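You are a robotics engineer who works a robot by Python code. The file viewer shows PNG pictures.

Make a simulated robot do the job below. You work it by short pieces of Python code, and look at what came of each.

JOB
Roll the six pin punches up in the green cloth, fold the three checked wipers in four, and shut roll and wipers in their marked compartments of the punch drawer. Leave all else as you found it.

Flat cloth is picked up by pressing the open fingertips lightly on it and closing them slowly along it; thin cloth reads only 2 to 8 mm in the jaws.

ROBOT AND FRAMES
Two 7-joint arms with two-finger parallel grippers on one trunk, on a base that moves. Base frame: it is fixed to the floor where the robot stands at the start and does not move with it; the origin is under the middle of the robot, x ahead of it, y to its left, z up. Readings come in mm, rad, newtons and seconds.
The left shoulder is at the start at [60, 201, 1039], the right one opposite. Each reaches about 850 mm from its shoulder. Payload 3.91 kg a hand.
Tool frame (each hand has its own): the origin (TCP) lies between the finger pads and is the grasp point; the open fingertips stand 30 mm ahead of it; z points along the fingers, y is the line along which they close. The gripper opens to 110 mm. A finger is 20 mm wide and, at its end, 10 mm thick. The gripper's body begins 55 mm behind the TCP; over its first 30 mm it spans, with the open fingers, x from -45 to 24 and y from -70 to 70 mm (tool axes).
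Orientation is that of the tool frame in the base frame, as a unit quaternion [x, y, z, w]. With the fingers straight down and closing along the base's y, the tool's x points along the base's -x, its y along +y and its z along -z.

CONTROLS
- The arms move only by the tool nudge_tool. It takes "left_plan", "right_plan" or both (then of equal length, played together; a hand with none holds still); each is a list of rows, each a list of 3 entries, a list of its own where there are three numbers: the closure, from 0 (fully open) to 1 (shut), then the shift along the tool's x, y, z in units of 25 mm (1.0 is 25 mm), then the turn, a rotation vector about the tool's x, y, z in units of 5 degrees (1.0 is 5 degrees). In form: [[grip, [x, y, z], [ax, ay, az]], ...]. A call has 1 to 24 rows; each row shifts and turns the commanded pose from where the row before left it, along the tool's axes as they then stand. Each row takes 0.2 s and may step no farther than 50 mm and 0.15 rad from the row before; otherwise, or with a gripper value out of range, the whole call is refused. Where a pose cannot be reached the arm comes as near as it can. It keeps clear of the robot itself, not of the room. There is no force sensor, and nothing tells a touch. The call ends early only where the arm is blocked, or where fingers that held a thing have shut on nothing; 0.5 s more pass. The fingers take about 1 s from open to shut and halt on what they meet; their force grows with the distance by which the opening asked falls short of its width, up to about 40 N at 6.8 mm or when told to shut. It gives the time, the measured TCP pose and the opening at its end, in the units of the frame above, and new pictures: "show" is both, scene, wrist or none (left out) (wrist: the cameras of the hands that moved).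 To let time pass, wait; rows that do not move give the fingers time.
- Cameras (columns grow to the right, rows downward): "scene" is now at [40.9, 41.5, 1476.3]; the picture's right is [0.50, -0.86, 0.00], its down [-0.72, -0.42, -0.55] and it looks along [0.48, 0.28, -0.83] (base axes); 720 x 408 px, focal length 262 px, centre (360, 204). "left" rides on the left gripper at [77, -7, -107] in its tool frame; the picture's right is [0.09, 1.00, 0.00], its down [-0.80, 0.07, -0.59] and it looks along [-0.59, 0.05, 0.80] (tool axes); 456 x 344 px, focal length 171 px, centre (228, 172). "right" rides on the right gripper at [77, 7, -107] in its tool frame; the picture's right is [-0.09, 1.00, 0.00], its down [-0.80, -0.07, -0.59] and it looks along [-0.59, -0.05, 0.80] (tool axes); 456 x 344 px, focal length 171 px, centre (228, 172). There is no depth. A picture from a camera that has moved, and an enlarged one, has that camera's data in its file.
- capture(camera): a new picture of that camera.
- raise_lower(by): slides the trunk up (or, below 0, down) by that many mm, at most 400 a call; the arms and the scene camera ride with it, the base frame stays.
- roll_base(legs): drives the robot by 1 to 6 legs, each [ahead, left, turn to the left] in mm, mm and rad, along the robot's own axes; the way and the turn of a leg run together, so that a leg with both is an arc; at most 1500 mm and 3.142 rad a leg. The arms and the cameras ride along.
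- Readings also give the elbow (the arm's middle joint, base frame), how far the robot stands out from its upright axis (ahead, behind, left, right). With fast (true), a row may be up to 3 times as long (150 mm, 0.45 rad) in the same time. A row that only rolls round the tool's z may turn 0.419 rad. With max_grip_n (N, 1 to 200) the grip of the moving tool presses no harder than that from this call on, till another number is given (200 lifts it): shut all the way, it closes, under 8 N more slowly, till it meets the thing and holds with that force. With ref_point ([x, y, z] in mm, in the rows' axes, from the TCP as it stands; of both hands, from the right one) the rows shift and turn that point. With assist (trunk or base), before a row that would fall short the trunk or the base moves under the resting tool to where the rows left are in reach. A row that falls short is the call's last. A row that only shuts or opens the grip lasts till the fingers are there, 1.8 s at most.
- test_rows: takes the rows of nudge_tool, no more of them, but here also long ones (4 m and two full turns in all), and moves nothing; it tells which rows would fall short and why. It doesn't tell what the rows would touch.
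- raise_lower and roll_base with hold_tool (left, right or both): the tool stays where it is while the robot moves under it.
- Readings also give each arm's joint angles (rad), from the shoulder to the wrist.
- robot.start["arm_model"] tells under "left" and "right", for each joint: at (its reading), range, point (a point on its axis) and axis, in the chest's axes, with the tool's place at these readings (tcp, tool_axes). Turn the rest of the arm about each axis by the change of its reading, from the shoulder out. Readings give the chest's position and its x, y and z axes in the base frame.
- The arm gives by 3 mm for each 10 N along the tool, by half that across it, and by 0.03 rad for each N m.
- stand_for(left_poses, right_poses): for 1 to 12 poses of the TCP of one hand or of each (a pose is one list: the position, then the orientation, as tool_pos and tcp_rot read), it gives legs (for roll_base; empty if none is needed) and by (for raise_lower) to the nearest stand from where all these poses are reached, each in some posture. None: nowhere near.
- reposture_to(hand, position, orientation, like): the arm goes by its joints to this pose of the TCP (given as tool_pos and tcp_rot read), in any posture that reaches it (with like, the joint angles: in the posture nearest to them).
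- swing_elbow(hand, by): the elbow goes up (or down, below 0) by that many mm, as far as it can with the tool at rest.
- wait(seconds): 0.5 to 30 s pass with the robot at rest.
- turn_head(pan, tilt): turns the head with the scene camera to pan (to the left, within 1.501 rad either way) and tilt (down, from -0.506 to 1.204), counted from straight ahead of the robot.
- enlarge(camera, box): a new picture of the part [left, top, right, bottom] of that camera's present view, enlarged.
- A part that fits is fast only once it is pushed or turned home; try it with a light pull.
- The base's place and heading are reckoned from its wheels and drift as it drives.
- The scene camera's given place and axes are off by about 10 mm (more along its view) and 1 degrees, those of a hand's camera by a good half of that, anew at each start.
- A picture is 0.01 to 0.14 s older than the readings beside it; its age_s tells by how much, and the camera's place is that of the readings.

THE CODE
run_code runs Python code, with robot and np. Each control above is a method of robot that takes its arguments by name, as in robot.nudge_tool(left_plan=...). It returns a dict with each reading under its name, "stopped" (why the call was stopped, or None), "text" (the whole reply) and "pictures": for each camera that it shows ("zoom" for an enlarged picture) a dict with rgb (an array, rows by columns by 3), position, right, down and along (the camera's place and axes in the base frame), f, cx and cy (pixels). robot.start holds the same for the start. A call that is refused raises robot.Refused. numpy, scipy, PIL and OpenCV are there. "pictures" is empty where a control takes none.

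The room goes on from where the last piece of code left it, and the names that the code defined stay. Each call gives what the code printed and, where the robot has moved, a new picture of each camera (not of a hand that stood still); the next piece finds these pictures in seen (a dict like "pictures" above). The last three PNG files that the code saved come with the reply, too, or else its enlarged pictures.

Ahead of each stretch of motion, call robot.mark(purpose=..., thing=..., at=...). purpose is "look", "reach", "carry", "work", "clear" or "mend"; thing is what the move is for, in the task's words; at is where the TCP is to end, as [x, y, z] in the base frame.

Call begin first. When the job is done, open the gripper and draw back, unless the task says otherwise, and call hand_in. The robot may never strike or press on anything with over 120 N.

Request:
begin()

```text
The code runs in /workdir/runs/start0.
time: 0.0
left_tool_pos: [375.1, 436.0, 918.1]
left_tcp_rot: [0.0, 1.0, -0.001, 0.0]
left_opening: 110.0
left_joint angles: [0.51, 0.3, -0.044, 1.817, -0.374, 0.871, -0.328]
left_elbow: [147.0, 358.0, 1325.0]
right_tool_pos: [372.5, 59.6, 922.2]
right_tcp_rot: [0.0, 1.0, -0.001, 0.0]
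right_opening: 110.0
right_joint angles: [-0.628, 0.756, 0.129, 1.759, -0.44, 0.922, 1.052]
right_elbow: [248.0, -158.0, 1316.0]
trunk travel left (down, up): [-483.0, 107.0]
robot x, y, heading: [0.3, 1.4, 0.002]
stands out: [430.0, 290.0, 510.0, 300.0]
chest position: [1.7, 1.2, 1038.3]
chest axes: [[1.0, 0.0, -0.0016], [0.0, 1.0, -0.0012], [0.0016, 0.0012, 1.0]]
head pan, tilt: [0.527, 0.981]
at 0 s; pictures: scene, right, left
```

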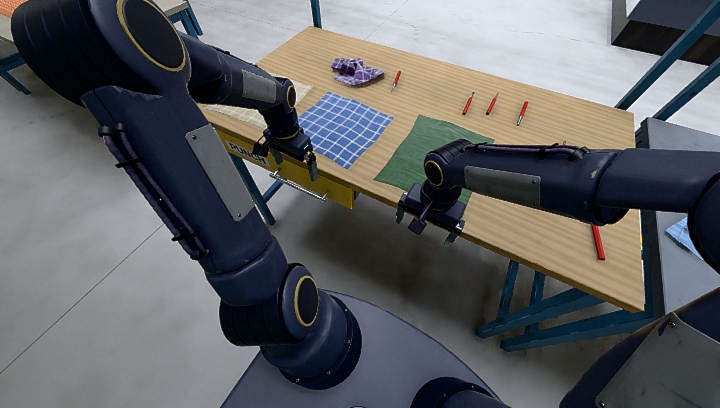

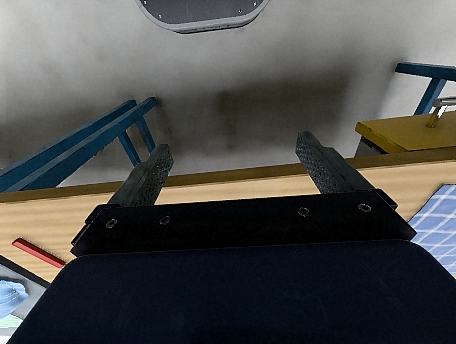

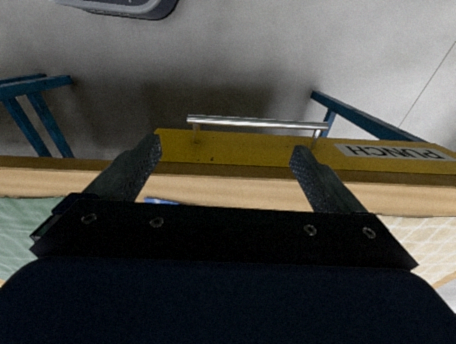

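```python
import json
s=robot.start
print(s.keys())
for k,v in s.items():
    if k not in('pictures','text'): print(k,v)
for c,p in s['pictures'].items():
    print(c,{k:v for k,v in p.items() if k!='rgb'})
r=robot.enlarge(camera='scene',box=[300,20,560,170])
r=robot.enlarge(camera='scene',box=[180,60,420,220])
r=robot.enlarge(camera='scene',box=[480,130,720,330])
```

```text
dict_keys(['stopped', 'text', 'time', 'left_tool_pos', 'left_tcp_rot', 'left_opening', 'left_joint angles', 'left_elbow', 'right_tool_pos', 'right_tcp_rot', 'right_opening', 'right_joint angles', 'right_elbow', 'trunk travel left (down, up)', 'robot x, y, heading', 'stands out', 'chest position', 'chest axes', 'head pan, tilt', 'pictures', 'arm_model'])
stopped None
time 0.0
left_tool_pos [375.1, 436.0, 918.1]
left_tcp_rot [0.0, 1.0, -0.001, 0.0]
left_opening 110.0
left_joint angles [0.51, 0.3, -0.044, 1.817, -0.374, 0.871, -0.328]
left_elbow [147.0, 358.0, 1325.0]
right_tool_pos [372.5, 59.6, 922.2]
right_tcp_rot [0.0, 1.0, -0.001, 0.0]
right_opening 110.0
right_joint angles [-0.628, 0.756, 0.129, 1.759, -0.44, 0.922, 1.052]
right_elbow [248.0, -158.0, 1316.0]
trunk travel left (down, up) [-483.0, 107.0]
robot x, y, heading [0.3, 1.4, 0.002]
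stands out [430.0, 290.0, 510.0, 300.0]
chest position [1.7, 1.2, 1038.3]
chest axes [[1.0, 0.0, -0.0016], [0.0, 1.0, -0.0012], [0.0016, 0.0012, 1.0]]
head pan, tilt [0.527, 0.981]
arm_model {'left': {'at': [0.50946, 0.3002, -0.04294, 1.81759, -0.37402, 0.8704, -0.32882], 'range': [[-2.25147, 2.25147], [-1.46608, 2.05949], [-2.56563, 2.56563], [0.03491, 2.6529], [-2.86234, 2.86234], [-2.00713, 2.00713], [-3.00197, 3.00197]], 'point': [[58.6, 145.2, -150.7], [58.3, 200.2, 0.6], [84.3, 247.0, 86.6], [145.1, 356.3, 287.5], [217.5, 381.1, 223.4], [371.5, 433.6, 87.2], [371.7, 433.7, 17.2]], 'axis': [[-0.0015, 0.3418, 0.9398], [-0.4873, 0.8204, -0.2992], [-0.2567, -0.462, -0.8489], [-0.5227, 0.8052, -0.2802], [-0.7257, -0.2476, 0.642], [-0.323, 0.9464, -0.0001], [-0.0032, -0.001, 1.0]], 'slides': [False, False, False, False, False, False, False], 'tcp': [372.1, 433.8, -117.8], 'tool_axes': [[-1.0, -0.0001, -0.0032], [-0.0002, 1.0, 0.001], [0.0032, 0.001, -1.0]]}, 'right': {'at': [-0.62884, 0.7559, 0.12898, 1.75894, -0.43982, 0.92241, 1.05261], 'range': [[-2.25147, 2.25147], [-1.46608, 2.05949], [-2.56563, 2.56563], [0.03491, 2.6529], [-2.86234, 2.86234], [-2.00713, 2.00713], [-3.00197, 3.00197]], 'point': [[58.6, -147.3, -151.0], [58.3, -202.6, 0.1], [114.4, -189.6, 83.5], [245.4, -159.2, 278.2], [284.9, -90.0, 218.1], [369.0, 57.1, 90.4], [369.2, 57.2, 20.4]], 'axis': [[0.0015, 0.344, -0.939], [-0.5886, 0.7594, 0.2773], [0.5535, 0.1286, 0.8229], [-0.6595, 0.671, 0.3387], [0.3962, 0.6933, -0.602], [-0.8688, 0.4953, -0.0014], [0.0024, 0.0014, -1.0]], 'slides': [False, False, False, False, False, False, False], 'tcp': [369.5, 57.4, -114.6], 'tool_axes': [[-1.0, -0.0001, -0.0024], [-0.0001, 1.0, 0.0014], [0.0024, 0.0014, -1.0]]}}
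scene {'position': array([  40.9,   41.5, 1476.3]), 'right': array([ 5.024e-01, -8.646e-01,  2.000e-04]), 'down': array([-0.7193, -0.4181, -0.5548]), 'along': array([ 0.4798,  0.2786, -0.832 ]), 'f': 261.5, 'cx': 360.0, 'cy': 204.0, 'age_s': 0.08}
right {'position': array([ 295.7,   67.6, 1028.2]), 'right': array([ 8.640e-02,  9.962e-01, -8.000e-04]), 'down': array([ 0.8016, -0.069 ,  0.5939]), 'along': array([ 0.5915, -0.052 , -0.8046]), 'f': 171.0, 'cx': 228.0, 'cy': 172.0, 'age_s': 0.09}
left {'position': array([ 298.3,  428.8, 1024.9]), 'right': array([-0.0896,  0.996 , -0.001 ]), 'down': array([0.801 , 0.0727, 0.5943]), 'along': array([ 0.5919,  0.0524, -0.8043]), 'f': 171.0, 'cx': 228.0, 'cy': 172.0, 'age_s': 0.073}
at 0 s; pictures: 002_zoom.png, 003_zoom.png, 004_zoom.png
```

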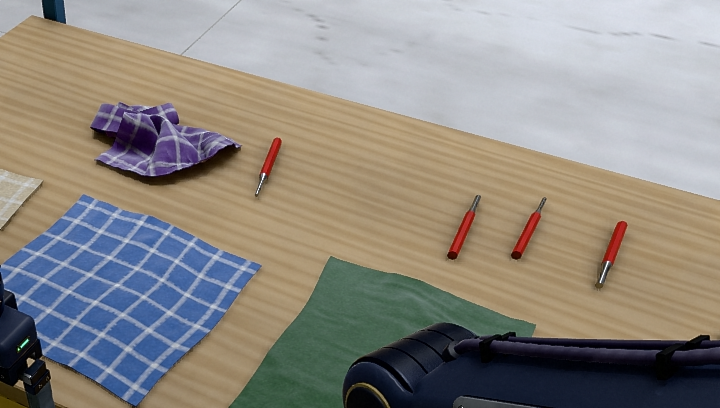

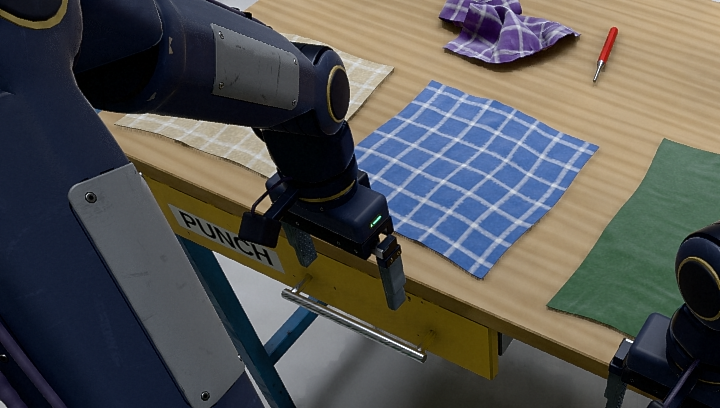

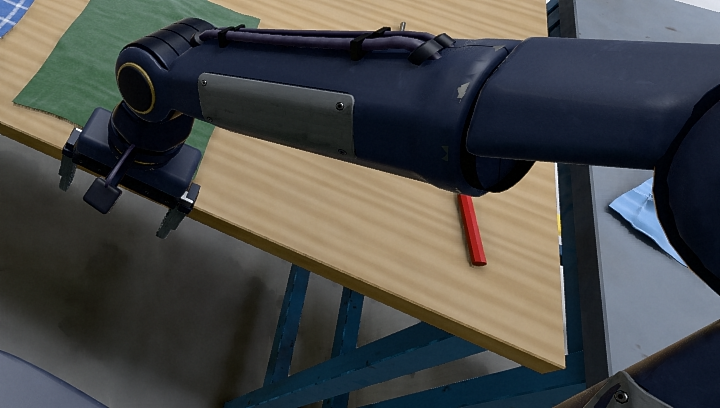

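```python
from PIL import Image, ImageDraw
import cv2
from scipy.spatial.transform import Rotation as R
def ray(p,u,v):
    d=np.array(p['along'])+np.array(p['right'])*(u-p['cx'])/p['f']+np.array(p['down'])*(v-p['cy'])/p['f']
    return np.array(p['position'],float),d/np.linalg.norm(d)
def hit(p,u,v,z):
    o,d=ray(p,u,v); return o+d*(z-o[2])/d[2]
def proj(p,P):
    d=np.array(P,float)-np.array(p['position'])
    w=d@np.array(p['along'])
    return np.stack([p['cx']+p['f']*(d@np.array(p['right']))/w,p['cy']+p['f']*(d@np.array(p['down']))/w],-1)
def tri(*obs):
    A=np.zeros((3,3));b=np.zeros(3);rs=[]
    for p,u,v in obs:
        o,d=ray(p,u,v);M=np.eye(3)-np.outer(d,d);A+=M;b+=M@o;rs.append((o,M))
    X=np.linalg.solve(A,b)
    return X,[round(float(np.linalg.norm(M@(X-o))),1) for o,M in rs]
def save(img,name,scale=1):
    im=Image.fromarray(np.asarray(img).astype(np.uint8))
    if scale!=1: im=im.resize((int(im.width*scale),int(im.height*scale)),Image.LANCZOS)
    im.save(name)
np.set_printoptions(precision=1,suppress=True)
S0=robot.start['pictures']
zl=robot.enlarge(camera='left',box=[140,70,456,240])['pictures']['zoom']
zs=robot.enlarge(camera='scene',box=[210,120,390,230])['pictures']['zoom']
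zr=robot.enlarge(camera='right',box=[256,60,456,260])['pictures']['zoom']
for z in (zl,zs,zr): print({k:v for k,v in z.items() if k!='rgb'},z['rgb'].shape)
```

```text
{'position': array([ 298.3,  428.8, 1024.9]), 'right': array([-0.1,  1. , -0. ]), 'down': array([0.8, 0.1, 0.6]), 'along': array([ 0.6,  0.1, -0.8]), 'f': 246.8, 'cx': 127.0, 'cy': 196.5, 'age_s': 0.073} (344, 456, 3)
{'position': array([  40.9,   41.5, 1476.3]), 'right': array([ 0.5, -0.9,  0. ]), 'down': array([-0.7, -0.4, -0.6]), 'along': array([ 0.5,  0.3, -0.8]), 'f': 969.8, 'cx': 582.5, 'cy': 311.6, 'age_s': 0.08} (408, 720, 3)
{'position': array([ 295.7,   67.6, 1028.2]), 'right': array([ 0.1,  1. , -0. ]), 'down': array([ 0.8, -0.1,  0.6]), 'along': array([ 0.6, -0.1, -0.8]), 'f': 294.1, 'cx': 63.8, 'cy': 192.6, 'age_s': 0.09} (344, 456, 3)
at 0 s; pictures: 005_zoom.png, 006_zoom.png, 007_zoom.png
```

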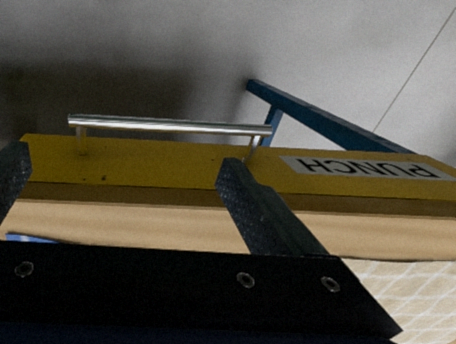

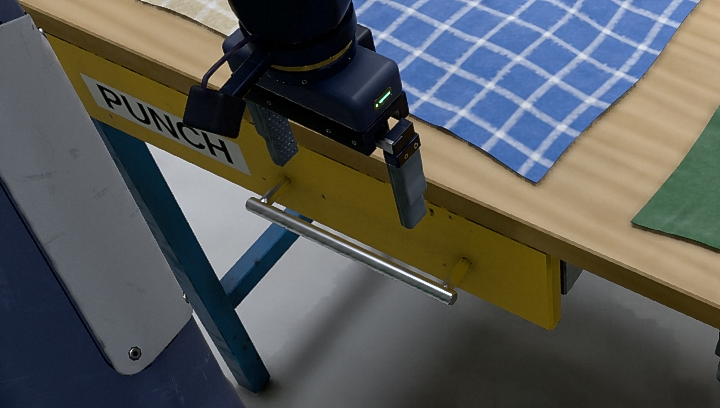

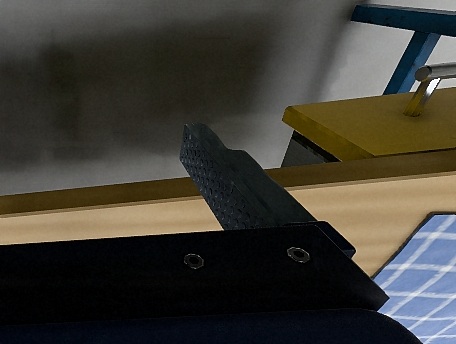

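```python
print('handle right end',tri((zl,69,121),(zs,453,298),(zr,418,73)))
print('handle left end',tri((zl,271,130),(zs,249,204)))
print('blue near right corner',tri((zl,7,234),(zs,536,183),(zr,430,212)))
print('blue near right corner',tri((zs,536,183),(zr,430,212)))
print('drawer low right corner',tri((zl,24,134),(zs,554,330),(zr,288,107)))
print('label low right',tri((zl,279,156),(zs,249,175)))
for z in (820,830,840):
    sc=S0['scene']
    print(z,[hit(sc,*uv,z) for uv in [(311,26),(634,113),(644,311),(354,186),(372,179),(419,114),(493,139)]])
```

```text
handle right end (array([397. , 377.3, 763.1]), [2.8, 11.6, 9.7])
handle left end (array([350.7, 534.4, 862.9]), [3.1, 3.1])
blue near right corner (array([472.1, 336.5, 863. ]), [3.8, 12.6, 10.4])
blue near right corner (array([486. , 352.3, 847.6]), [9.8, 9.8])
drawer low right corner (array([438.5, 305. , 715.8]), [1.9, 9.0, 7.2])
label low right (array([338.7, 499.3, 930.2]), [2.8, 2.8])
820 [array([1305.1, 1088.9,  820. ]), array([1332. , -453.6,  820. ]), array([ 494.1, -473.9,  820. ]), array([469., 312., 820.]), array([522.5, 276.5, 820. ]), array([901.7, 274.3, 820. ]), array([905.4, -12.6, 820. ])]
830 [array([1285.8, 1073. ,  830. ]), array([1312.3, -446. ,  830. ]), array([ 487.2, -466. ,  830. ]), array([462.5, 307.9, 830. ]), array([515.2, 272.9, 830. ]), array([888.6, 270.8, 830. ]), array([892.2, -11.8, 830. ])]
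840 [array([1266.6, 1057. ,  840. ]), array([1292.7, -438.5,  840. ]), array([ 480.3, -458.2,  840. ]), array([455.9, 303.8, 840. ]), array([507.8, 269.3, 840. ]), array([875.4, 267.3, 840. ]), array([879., -11., 840.])]
at 0 s; pictures: none, as the robot has not moved
```

```python
robot.enlarge(camera='scene',box=[440,75,560,143])
robot.enlarge(camera='scene',box=[315,40,435,108])
robot.enlarge(camera='scene',box=[540,110,720,280])
```

```text
at 0 s; pictures: 008_zoom.png, 009_zoom.png, 010_zoom.png
```

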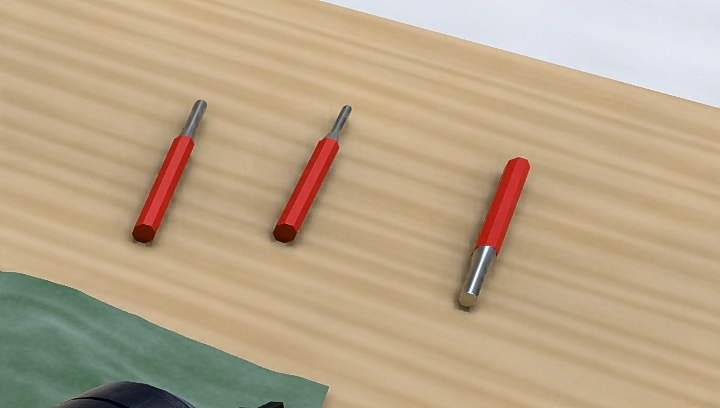

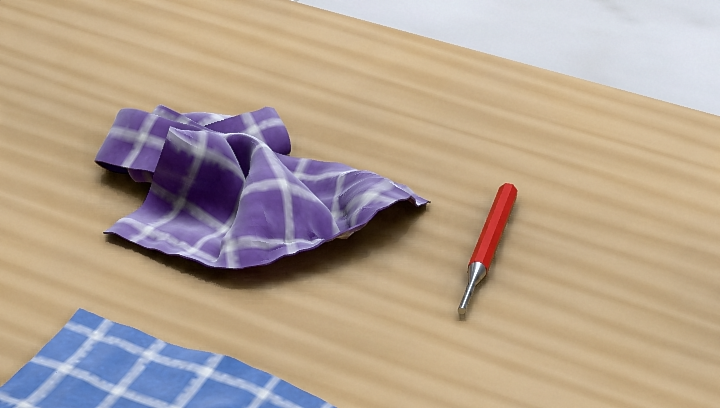

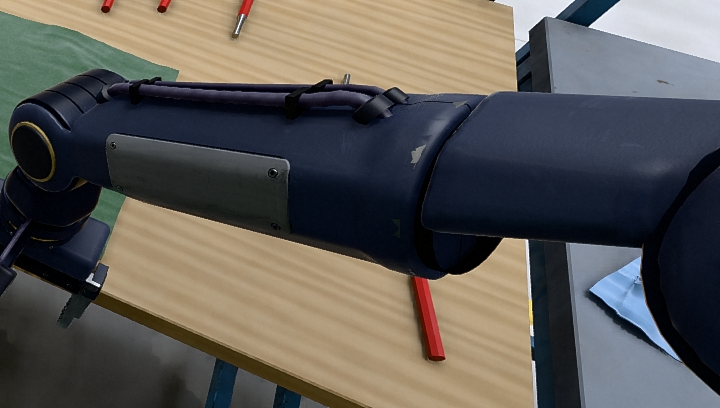

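```python
def ortho(p,z,xr,yr,res=1.5,grid=100,name=None):
    xs=np.arange(xr[1],xr[0],-res); ys=np.arange(yr[1],yr[0],-res)
    X,Y=np.meshgrid(xs,ys,indexing='ij')
    P=np.stack([X,Y,np.full_like(X,z)],-1)
    uv=proj(p,P).astype(np.float32)
    img=cv2.remap(np.ascontiguousarray(p['rgb']),uv[...,0]-0.5,uv[...,1]-0.5,cv2.INTER_CUBIC)
    raw=img.copy()
    if grid:
        im=Image.fromarray(img);d=ImageDraw.Draw(im,'RGBA')
        for x in range(int(np.ceil(xr[0]/grid))*grid,int(xr[1]),grid):
            r=(xr[1]-x)/res; d.line([(0,r),(im.width,r)],fill=(255,255,255,70)); d.text((2,r-10),str(x),fill=(255,255,0,255))
        for y in range(int(np.ceil(yr[0]/grid))*grid,int(yr[1]),grid):
            c=(yr[1]-y)/res; d.line([(c,0),(c,im.height)],fill=(255,255,255,70)); d.text((c+2,2),str(y),fill=(255,255,0,255))
        img=np.array(im)
    if name: save(img,name)
    return raw
ortho(S0['scene'],845,(300,1350),(-600,1150),res=1.6,name='o1.png')
for hand in ('left','right'):
    m=robot.start['arm_model'][hand]; P=np.array(m['point'])
    print(hand,np.linalg.norm(P[3]-P[1]),np.linalg.norm(P[5]-P[3]),np.linalg.norm(np.array(m['tcp'])-P[5]))
```

```text
left 337.95422766996126 312.013365098356 205.0009756074346
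right 337.9786679658939 311.9799512789243 205.0008292666154
at 0 s; pictures: o1.png
```

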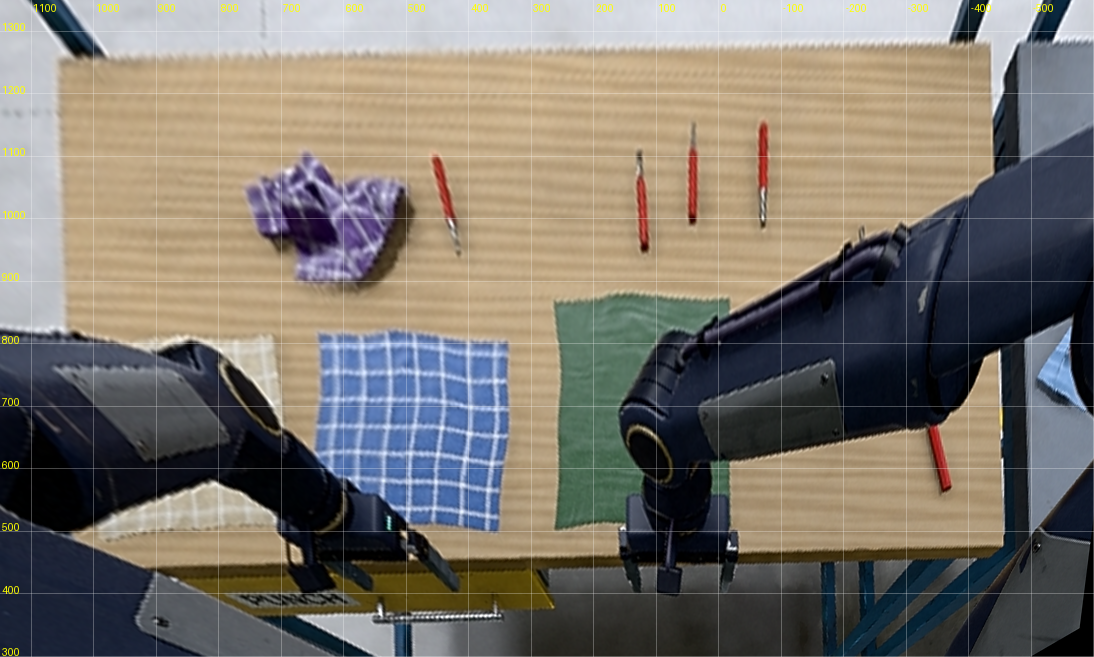

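```python
def Rm(q): return R.from_quat(q).as_matrix()
st=dict(robot.start)
def fingerpts(pos,q,op):
    pts=[]
    for s in(-1,1):
        for x in(-10,10):
            for y in (op/2,op/2+10):
                pts.append([x,s*y,30])
    return np.array(pos)+np.array(pts)@Rm(q).T
def overlay(p,P,name,scale=2,col=(255,0,0)):
    im=Image.fromarray(p['rgb']).resize((p['rgb'].shape[1]*scale,p['rgb'].shape[0]*scale),Image.LANCZOS)
    d=ImageDraw.Draw(im)
    for u,v in np.atleast_2d(proj(p,P))*scale:
        d.ellipse([u-2,v-2,u+2,v+2],fill=col)
    im.save(name)
    return im
CAL={}
zL=robot.enlarge(camera='left',box=[120,90,340,230])['pictures']['zoom']
zR=robot.enlarge(camera='right',box=[120,90,340,230])['pictures']['zoom']
zS=robot.enlarge(camera='scene',box=[245,130,475,260])['pictures']['zoom']
FL=fingerpts(st['left_tool_pos'],st['left_tcp_rot'],110);FR=fingerpts(st['right_tool_pos'],st['right_tcp_rot'],110)
overlay(zL,FL,'a.png');overlay(zR,FR,'b.png');overlay(zS,np.vstack([FL,FR]),'c.png')
```

```text
at 0 s; pictures: a.png, b.png, c.png
```

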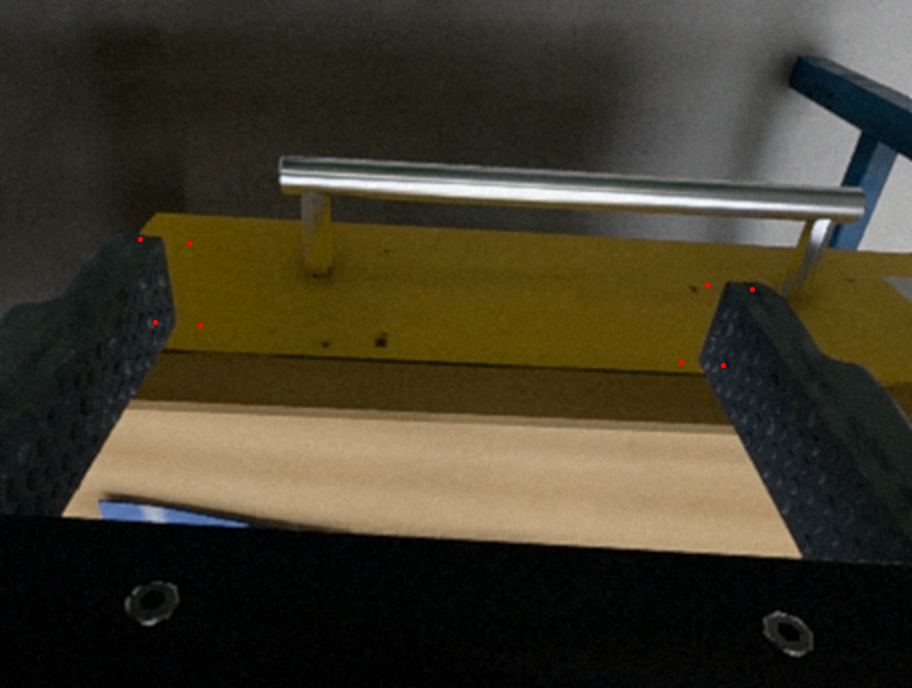

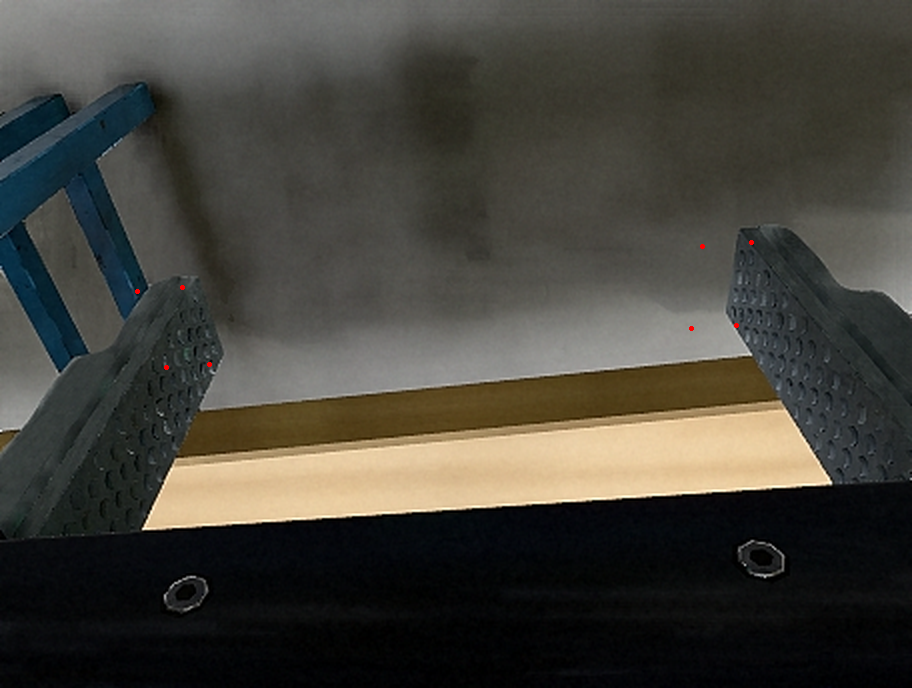

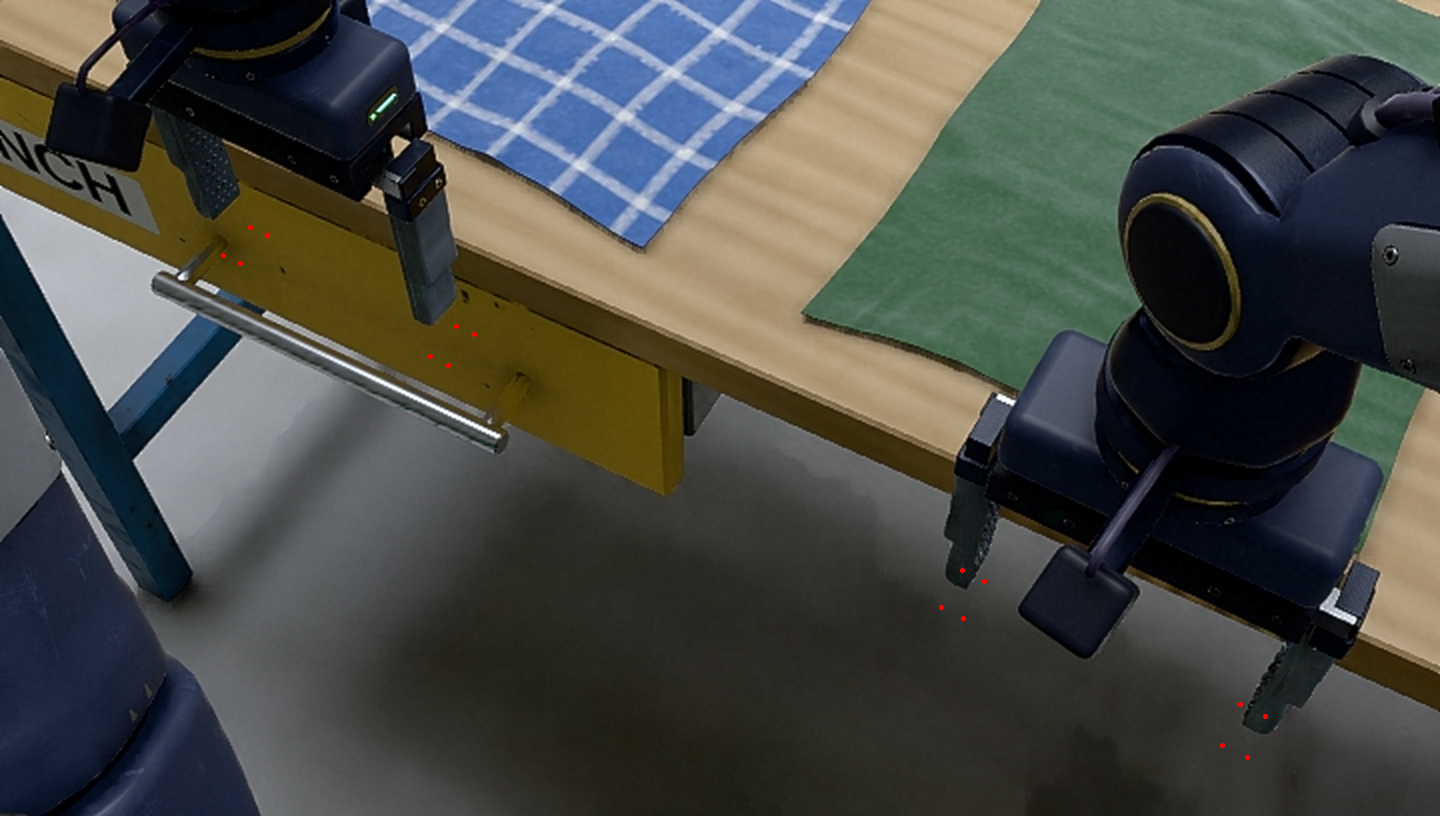

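```python
from scipy.spatial.transform import Slerp
ST=dict(robot.start)
def upd(r):
    for k,v in r.items():
        if k not in('pictures','text'): ST[k]=v
    return r
def pose(h): return np.array(ST[h+'_tool_pos'],float),Rm(ST[h+'_tcp_rot'])
RD=np.array([[-1,0,0],[0,1,0],[0,0,-1.]])
def ori(yaw=0,pitch=0,roll=0):
    """down, turned by yaw about base z; pitch>0: fingers lean away from the camera side; roll about tool x"""
    return R.from_euler('z',yaw,degrees=True).as_matrix()@RD@R.from_euler('y',-pitch,degrees=True).as_matrix()@R.from_euler('x',roll,degrees=True).as_matrix()
def G(op): return float(np.clip(1-op/110.,0,1))
GRIP={'left':0.,'right':0.}
CMD={h:pose(h) for h in('left','right')}
def ang(A,B): return np.linalg.norm(R.from_matrix(A.T@B).as_rotvec())
def path(h,wps,v=45,w=0.135,start=None,n=None,rnd=1.0):
    """wps: (pos,R,grip[,v]); None keeps the last. returns row poses, corners rounded"""
    p,Rr=start[:2] if start else CMD[h]; g=start[2] if start else GRIP[h]
    K=[(np.array(p,float),Rr,g)];T=[0]
    for wp in wps:
        p2=K[-1][0] if wp[0] is None else np.array(wp[0],float)
        R2=K[-1][1] if wp[1] is None else wp[1]
        g2=K[-1][2] if len(wp)<3 or wp[2] is None else wp[2]
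        vv=wp[3] if len(wp)>3 else v
        dt=max(np.linalg.norm(p2-K[-1][0])/vv,ang(K[-1][1],R2)/w,abs(g2-K[-1][2])/0.25,0.05)
        K.append((p2,R2,g2));T.append(T[-1]+dt)
    T=np.array(T);tot=T[-1]+rnd
    N=n or int(np.ceil(tot))
    sl=Slerp(T,R.from_matrix([k[1] for k in K]));P=np.array([k[0] for k in K]);Gs=[k[2] for k in K]
    out=[]
    for i in range(1,N+1):
        tc=tot*i/N
        ts=np.clip(np.linspace(tc-rnd,tc,7),0,T[-1])
        pp=np.array([np.interp(ts,T,P[:,j]).mean() for j in range(3)])
        out.append((pp,sl(ts).mean().as_matrix(),float(np.interp(min(tc,T[-1]),T,Gs))))
    out[-1]=K[-1]
    return out
def rows(h,smp,start=None):
    p,Rr=start if start else CMD[h];out=[]
    for p2,R2,g in smp:
        out.append([round(float(g),4),[float(x) for x in Rr.T@(p2-p)/25],[float(x) for x in np.degrees(R.from_matrix(Rr.T@R2).as_rotvec())/5]])
        p,Rr=p2,R2
    return out
def both(wl,wr,**k):
    n=max(len(path('left',wl,**k)),len(path('right',wr,**k)))
    return dict(left=path('left',wl,n=n,**k),right=path('right',wr,n=n,**k))
def pad(d):
    n=max(len(s) for s in d.values())
    return {h:s+[s[-1]]*(n-len(s)) for h,s in d.items()}
def test(**d):
    d=pad(d);n=len(next(iter(d.values())))
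    idx=list(range(n)) if n<=24 else sorted(set(np.linspace(0,n-1,24).round().astype(int)))
    r=robot.test_rows(**{h+'_plan':rows(h,[s[i] for i in idx]) for h,s in d.items()})
    print(n,'rows;',r['text']);return r
LOG=[]
def play(show=None,kw={},quiet=False,**d):
    d=pad(d);n=len(next(iter(d.values())))
    k=int(np.ceil(n/24));cuts=np.linspace(0,n,k+1).round().astype(int)
    for a,b in zip(cuts[:-1],cuts[1:]):
        args={h+'_plan':rows(h,s[a:b]) for h,s in d.items()}
        if show and b==n: args['show']=show
        r=upd(robot.nudge_tool(**args,**kw));LOG.append(r['text'])
        for h,s in d.items():
            CMD[h]=s[b-1][:2];GRIP[h]=s[b-1][2]
            p,Rr=pose(h)
            if not quiet: print(h,'t',ST['time'],'at',p,'err',p-CMD[h][0],'ang %.1f'%np.degrees(ang(Rr,CMD[h][1])),'open',ST[h+'_opening'])
        if r['stopped']:
            print('STOPPED',r['stopped']);print(r['text'])
            for h in d: CMD[h]=pose(h)
            raise RuntimeError('stopped')
    return r
def sync():
    for h in('left','right'): CMD[h]=pose(h)
print(ori(0,30)[:,2])
d=both([((375,500,990),ori(0))],[((380,-150,990),ori(0)),((400,-380,990),ori(0))])
r=test(**d)
print({k:v for k,v in r.items() if k!='text'})
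```

```text
[ 0.5  0.  -0.9]
12 rows; every row is in reach
{'stopped': None, 'every row is in reach': '', 'pictures': {}}
at 0 s; pictures: scene
```

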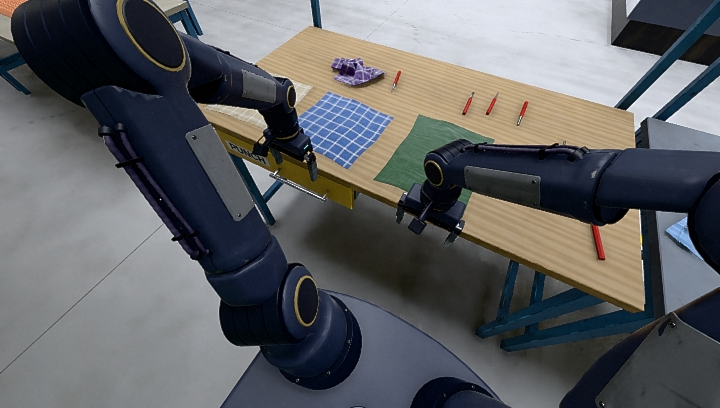

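```python
robot.mark(purpose='look',thing='pin punches',at=[430,-380,990])
d=both([((430,480,990),ori(0,30))],[((390,-150,985),ori(0,15)),((430,-380,990),ori(0,30))])
r=play(**d)
print(r['text'])
```

```text
left t 3.5 at [429.  479.6 991. ] err [-1.  -0.4  1. ] ang 0.2 open 110.0
right t 3.5 at [ 428.8 -380.2  989.6] err [-1.2 -0.2 -0.4] ang 0.1 open 110.0
time: 3.5
left_tool_pos: [429.0, 479.6, 991.0]
left_tcp_rot: [-0.001, 0.966, -0.001, 0.258]
left_opening: 110.0
left_joint angles: [0.756, 0.157, 0.08, 1.792, 0.129, 0.581, -0.859]
left_elbow: [99.0, 350.0, 1340.0]
right_tool_pos: [428.8, -380.2, 989.6]
right_tcp_rot: [0.0, 0.966, 0.001, 0.258]
right_opening: 110.0
right_joint angles: [0.171, 0.068, -0.279, 2.023, -0.075, 0.44, -0.48]
right_elbow: [83.0, -321.0, 1354.0]
left joints allow a turn about the tool's z of: [2.269, -4.014]
right joints allow a turn about the tool's z of: [4.538, -2.618]
trunk travel left (down, up): [-483.0, 107.0]
robot x, y, heading: [0.3, 1.4, 0.002]
stands out: [450.0, 290.0, 550.0, 450.0]
chest position: [1.1, 0.2, 1038.3]
chest axes: [[1.0, 0.0, -0.001], [0.0, 1.0, -0.0002], [0.001, 0.0002, 1.0]]
head pan, tilt: [0.527, 0.981]
at 4 s; pictures: scene, right, left
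```

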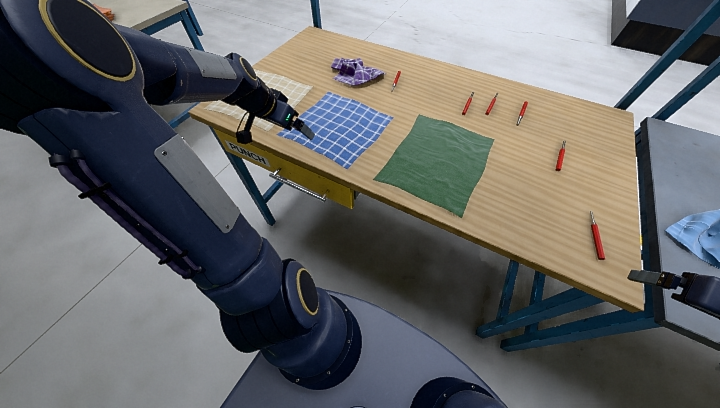

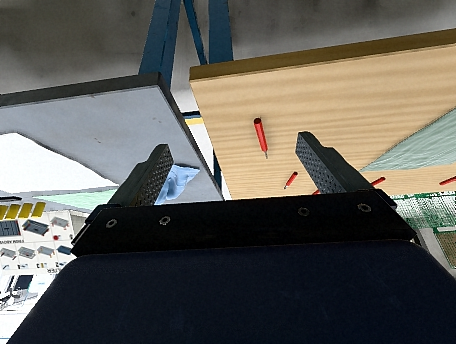

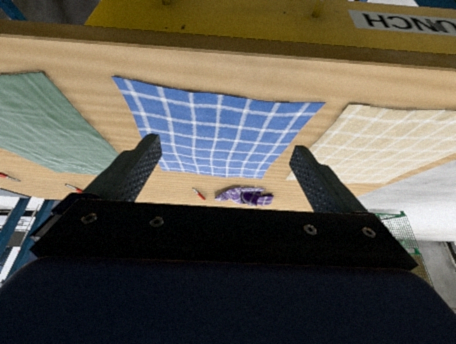

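```python
def zoom(cam,box):
    p=robot.enlarge(camera=cam,box=list(box))['pictures']['zoom']; p=dict(p); p['cam']=cam; p['st']=dict(ST); return p
def cap(cam):
    p=dict(robot.capture(camera=cam)['pictures'][cam]); p['cam']=cam; p['st']=dict(ST); return p
def big(cam,box,k=3):
    """stitch enlarged tiles to one picture with k times the resolution"""
    W,H=(720,408) if cam=='scene' else (456,344)
    base=cap(cam); l,t,r_,b=box
    out=np.zeros((int((b-t)*k),int((r_-l)*k),3),np.uint8)
    f=base['f']*k;cx=(base['cx']-l)*k;cy=(base['cy']-t)*k
    tw,th=W/k,H/k
    nx=int(np.ceil((r_-l)/(tw-4)));ny=int(np.ceil((b-t)/(th-4)))
    xs=np.linspace(l,r_-tw,nx) if nx>1 else [(l+r_-tw)/2]; ys=np.linspace(t,b-th,ny) if ny>1 else [(t+b-th)/2]
    for x in xs:
        for y in ys:
            x=min(max(x,0),W-tw);y=min(max(y,0),H-th)
            z=zoom(cam,[x,y,x+tw,y+th])
            s=f/z['f']
            M=np.array([[s,0,cx-0.5-s*(z['cx']-0.5)],[0,s,cy-0.5-s*(z['cy']-0.5)]])
            im=cv2.warpAffine(z['rgb'],M,(out.shape[1],out.shape[0]),flags=cv2.INTER_LINEAR,borderMode=cv2.BORDER_REPLICATE)
            m=cv2.warpAffine(np.ones((H,W),np.uint8),M,(out.shape[1],out.shape[0]),flags=cv2.INTER_NEAREST)>0
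            out[m]=im[m]
    p=dict(base);p.update(rgb=out,f=f,cx=cx,cy=cy);return p
B1s=big('scene',(180,15,720,325),3);save(B1s['rgb'],'a.png')
B1l=big('left',(0,0,456,230),3);save(B1l['rgb'],'b.png')
B1r=big('right',(0,0,456,230),3);save(B1r['rgb'],'c.png')
```

```text
at 4 s; pictures: a.png, b.png, c.png
```

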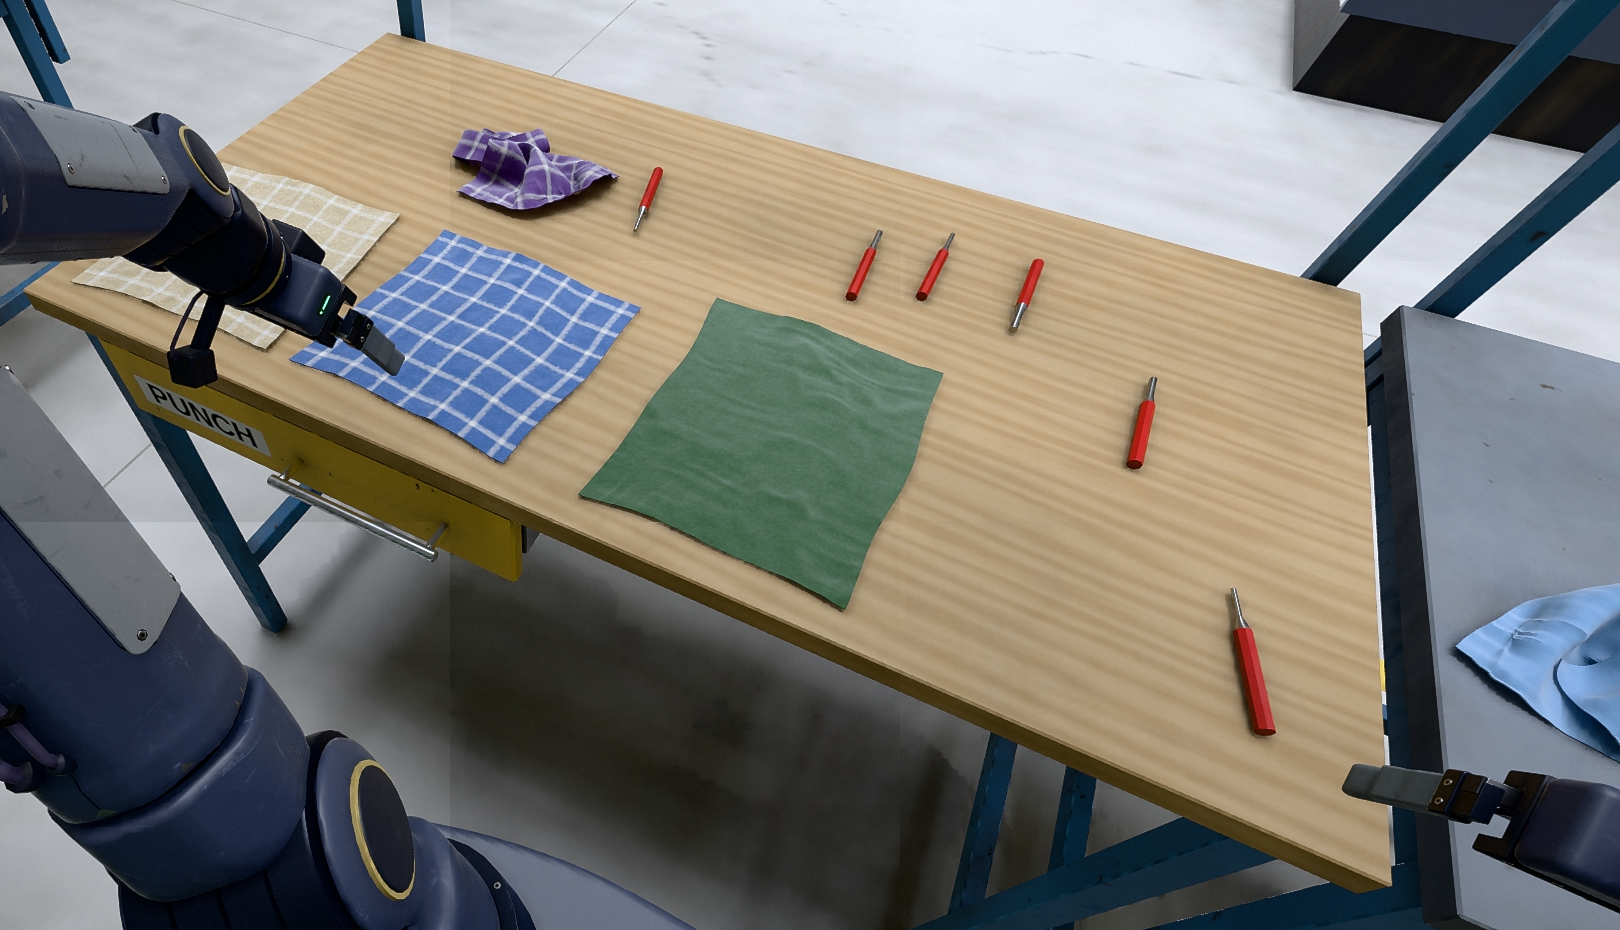

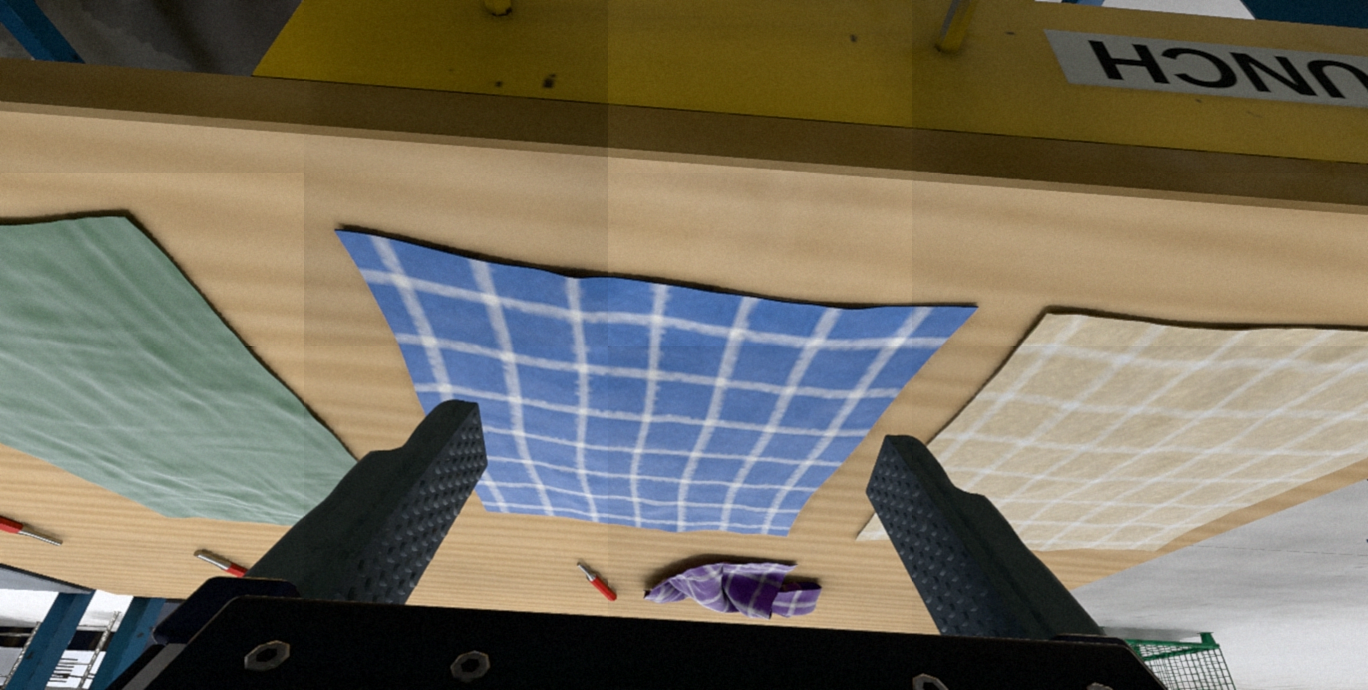

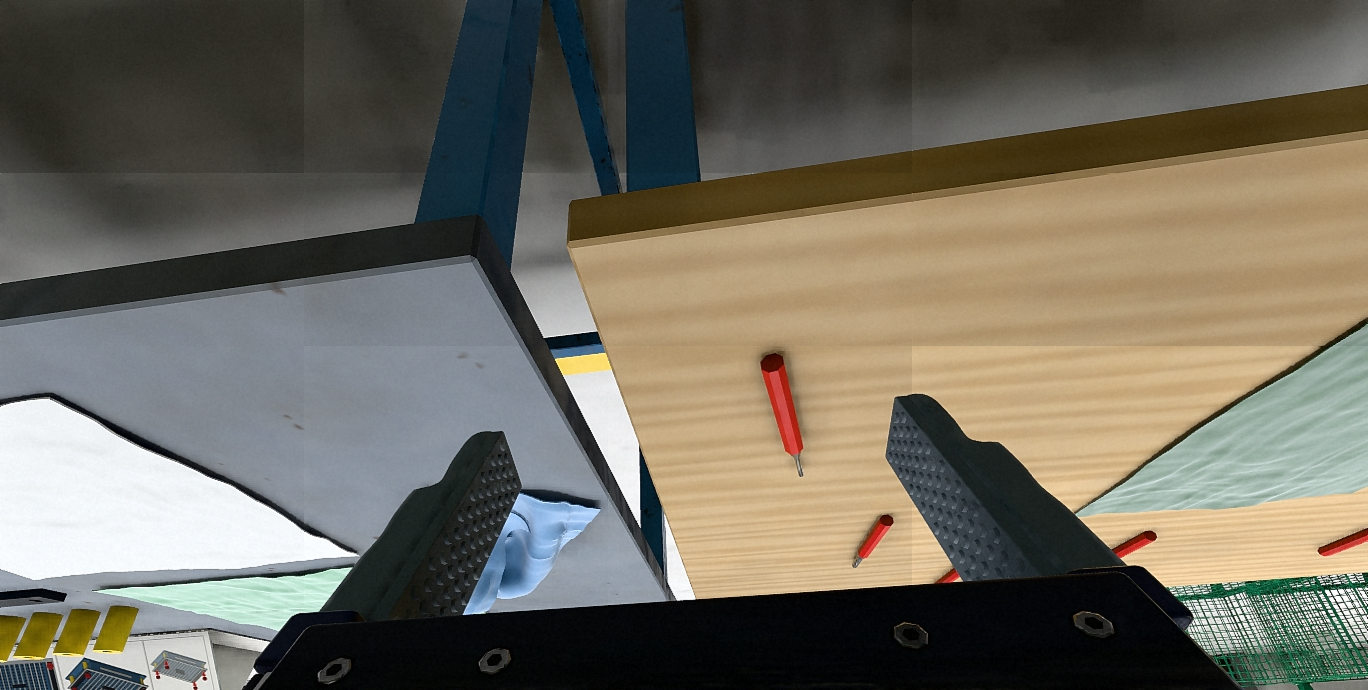

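```python
from scipy.optimize import least_squares
for z,c in((zl,'left'),(zs,'scene'),(zr,'right'),(zL,'left'),(zR,'right'),(zS,'scene')): z['cam']=c; z['st']=dict(robot.start)
def corr(p,cal=None):
    cal=cal or CAL
    if p.get('fixed') or p['cam'] not in cal: return p
    e=cal[p['cam']];A=np.array([p['right'],p['down'],p['along']],float).T
    A2=A@R.from_rotvec(np.radians(e[3:6])).as_matrix()
    q=dict(p);q.update(position=np.array(p['position'])+A@e[:3],right=A2[:,0],down=A2[:,1],along=A2[:,2],fixed=True);return q
OBS=[]
def ob(p,s=1.5,**k):
    for n,uv in k.items(): OBS.append((p,n,np.array(uv,float),s))
ob(B1s,bnr=(502,462),bnl=(290,359),bfl=(444,230),bfr=(640,309),enr=(267,349),efr=(400,214),gnl=(580,494),gfr=(943,373),p6t=(1233,590),p6b=(1266,732),p5t=(1153,378),p5b=(1134,464),p4t=(1013,331),p1t=(636,231),p1b=(659,170),p2b=(851,297),tnr=(1390,884),lab=(270,457),lab2=(263,432),spot=(417,486),hr=(435,555),hl=(270,479),dlr=(517,581))
ob(B1l,bnr=(336,230),bnl=(977,307),bfl=(787,535),bfr=(486,511),enr=(1047,313),efr=(857,540),gnl=(126,217),gfr=(165,516),p5t=(61,543),p4t=(197,554),p1t=(578,564),p1b=(613,598),lab=(1044,30),lab2=(1069,83),spot=(549,81))
ob(B1r,p6t=(801,475),p6b=(773,361),p5t=(856,565),p5b=(886,520),tnr=(569,246),gfr=(1078,515),p2b=(1150,537),p1b=(1322,550))
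ob(zl,s=1.0,hr=(69,121),hl=(271,130),bnr=(7,234),dlr=(24,134),lab=(279,156),spot=(104,178))
ob(zs,hr=(453,298),hl=(249,204),bnr=(536,183),dlr=(554,330),lab=(249,175),spot=(431,212))
ob(zr,hr=(418,73),bnr=(430,212),dlr=(288,107))
# points fixed in a tool frame: (pic,hand,tool point,uv,sigma)
TOB=[(B1l,'left',(10,-55,30),(477,404),5),(B1l,'left',(-10,-55,30),(487,463),5),(B1l,'left',(10,55,30),(886,436),5),(B1l,'left',(-10,55,30),(867,490),5),
(B1r,'right',(10,-55,30),(502,432),5),(B1r,'right',(-10,-55,30),(521,487),5),(B1r,'right',(10,55,30),(896,397),5),(B1r,'right',(-10,55,30),(886,456),5),
(B1s,'right',(0,63,30),(1346,778),3),(B1s,'left',(0,-63,30),(401,366),3),(zS,'left',(0,-63,30),(443/2,313/2),3),(zS,'right',(9,-60,30),(1262/2,730/2),3),(zS,'right',(9,60,30),(958/2,585/2),3)]
PLANE={n:3 for n in 'bnr bnl bfl bfr enr efr gnl gfr'.split()};PLANE.update({n:8 for n in 'p6t p6b p5t p5b p4t p1t p1b p2b'.split()});PLANE['tnr']=-1
def bundle(zt=None,verbose=True):
    names=sorted({o[1] for o in OBS});X0=[]
    for n in names:
        oo=[(corr(o[0]),*o[2]) for o in OBS if o[1]==n]
        X0.append(hit(*oo[0],845) if n in PLANE else tri(*oo)[0])
    def unpack(x): return {c:x[6*i:6*i+6] for i,c in enumerate(('scene','left','right'))},x[18],x[19:21],dict(zip(names,x[21:].reshape(-1,3)))
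    def f(x):
        cal,z,fg,P=unpack(x);res=[];cache={}
        def C(p):
            if id(p) not in cache: cache[id(p)]=corr(p,cal)
            return cache[id(p)]
        for p,n,uv,s in OBS: res+=list((proj(C(p),P[n])-uv)/s)
        for p,h,t,uv,s in TOB:
            t=np.array(t,float)+[0,np.sign(t[1])*fg[0],fg[1]]
            res+=list((proj(C(p),np.array(p['st'][h+'_tool_pos'])+Rm(p['st'][h+'_tcp_rot'])@t)-uv)/s)
        for n in names:
            if n in PLANE: res.append((P[n][2]-z-PLANE[n])/1.5)
        res+=list(cal['scene']/[8,8,14,1,1,1])+list(cal['left']/[5,5,8,.6,.6,.6])+list(cal['right']/[5,5,8,.6,.6,.6])+list(fg/1.5)
        if zt: res.append((z-zt)/0.5)
        return np.array(res)
    x0=np.r_[np.zeros(18),845,0,0,np.ravel(X0)]
    s=least_squares(f,x0,loss='soft_l1',f_scale=2)
    cal,z,fg,P=unpack(s.x)
    if verbose:
        cov=np.linalg.inv(s.jac.T@s.jac);sd=np.sqrt(np.diag(cov))
        for i,c in enumerate(cal): print(c,np.round(cal[c],2).tolist(),'sd',sd[6*i:6*i+6])
        print('table',z,sd[18],'finger',fg,'rms',np.sqrt(np.mean(s.fun**2)))
        rr=s.fun[:2*(len(OBS)+len(TOB))].reshape(-1,2)
        for o,e in zip(OBS+TOB,rr):
            if np.linalg.norm(e)>2: print('res',o[0]['cam'],o[1],e)
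    return cal,z,P
CAL,ZT,PTS=bundle()
for n in PTS: print(n,PTS[n])
```

```text
scene [-1.64, 9.14, 30.1, -0.41, 0.3, -0.17] sd [2.9 3.1 1.4 0.2 0.2 0.1]
left [0.51, 0.56, 10.26, 0.48, -0.03, 0.23] sd [0.9 0.9 1.1 0.2 0.2 0.1]
right [-4.46, 3.27, 2.32, 0.0, -0.32, 0.43] sd [1.  1.2 1.7 0.3 0.2 0.2]
table 850.1276063637789 1.5641436445332815 finger [1.4 0.4] rms 0.4910090483844429
bfl [764.6 598.5 853.1]
bfr [754.1 318.7 853.4]
bnl [483.  612.2 853. ]
bnr [474.8 333.4 852.8]
dlr [443.2 302.9 700.6]
efr [764.6 666.6 853.1]
enr [482.6 645.1 853. ]
gfr [818.9 -10.  855.4]
gnl [478. 248. 853.]
hl [392.6 599.1 750.2]
hr [401.1 375.7 750.2]
lab [431.5 637.5 730. ]
lab2 [435.7 643.  764.4]
p1b [1018.4  420.7  857.8]
p1t [880.3 387.5 857.7]
p2b [893.5 113.7 858.5]
p4t [928.6 -61.7 858.1]
p5b [ 786.3 -208.5  857.5]
p5t [ 924.5 -208.   858.3]
p6b [ 537.8 -337.5  858. ]
p6t [ 673.5 -305.1  857.9]
spot [438.5 418.5 802.2]
tnr [ 461.8 -428.7  849. ]
at 4 s; pictures: none, as the robot has not moved
```

```python
ortho(corr(B1s),853,(400,1250),(-480,1020),res=1.0,name='o1.png')
c=corr(B1s)
print([hit(c,*uv,850) for uv in [(388,33),(1360,293),(1390,884),(27,291)]])
print([hit(c,*uv,853) for uv in [(580,494),(845,608),(943,373),(716,298)]])
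PU={'p1':[(659,170),(646,207),(636,231)],'p2':[(851,297),(873,250),(879,231)],'p3':[(921,297),(944,252),(952,234)],'p4':[(1039,262),(1023,304),(1013,331)],'p5':[(1134,464),(1149,402),(1153,378)],'p6':[(1266,732),(1242,629),(1233,590)]}
for k,v in PU.items():
    P=[hit(c,*uv,858) for uv in v];PU[k]=P
    d=P[2]-P[0];print(k,P,'len %.0f body %.0f dir %.1f'%(np.linalg.norm(d),np.linalg.norm(P[1]-P[0]),np.degrees(np.arctan2(d[1],d[0]))))
z=zoom('scene',[560,200,640,270]);z2=zoom('right',[228,105,304,165]);save(z['rgb'],'a.png',1.5);save(z2['rgb'],'b.png',2)
```

```text
[array([1170.6,  983.3,  850. ]), array([1220.5, -407.4,  850. ]), array([ 461.4, -428. ,  850. ]), array([419.3, 956.4, 850. ])]
[array([478.8, 248.2, 853. ]), array([484.4, -13.4, 853. ]), array([825.6, -11.9, 853. ]), array([816.8, 250.6, 853. ])]
p1 [array([1018.5,  420.7,  858. ]), array([932.4, 398.3, 858. ]), array([879.5, 386.5, 858. ])] len 143 body 89 dir -166.2
p2 [array([892.1, 113.9, 858. ]), array([993. , 118.6, 858. ]), array([1035.1,  123.8,  858. ])] len 143 body 101 dir 3.9
p3 [array([933.7,  43.4, 858. ]), array([1033.6,   42.2,  858. ]), array([1075.7,   42.9,  858. ])] len 142 body 100 dir -0.2
p4 [array([1072.6,  -62.6,  858. ]), array([981.5, -62.1, 858. ]), array([927.3, -62.2, 858. ])] len 145 body 91 dir 179.8
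p5 [array([ 785.5, -207.9,  858. ]), array([ 885.3, -209.5,  858. ]), array([ 926.2, -208.5,  858. ])] len 141 body 100 dir -0.3
p6 [array([ 539., -338.,  858.]), array([ 632.9, -314.5,  858. ]), array([ 672.7, -304.6,  858. ])] len 138 body 97 dir 14.0
at 4 s; pictures: o1.png, a.png, b.png
```

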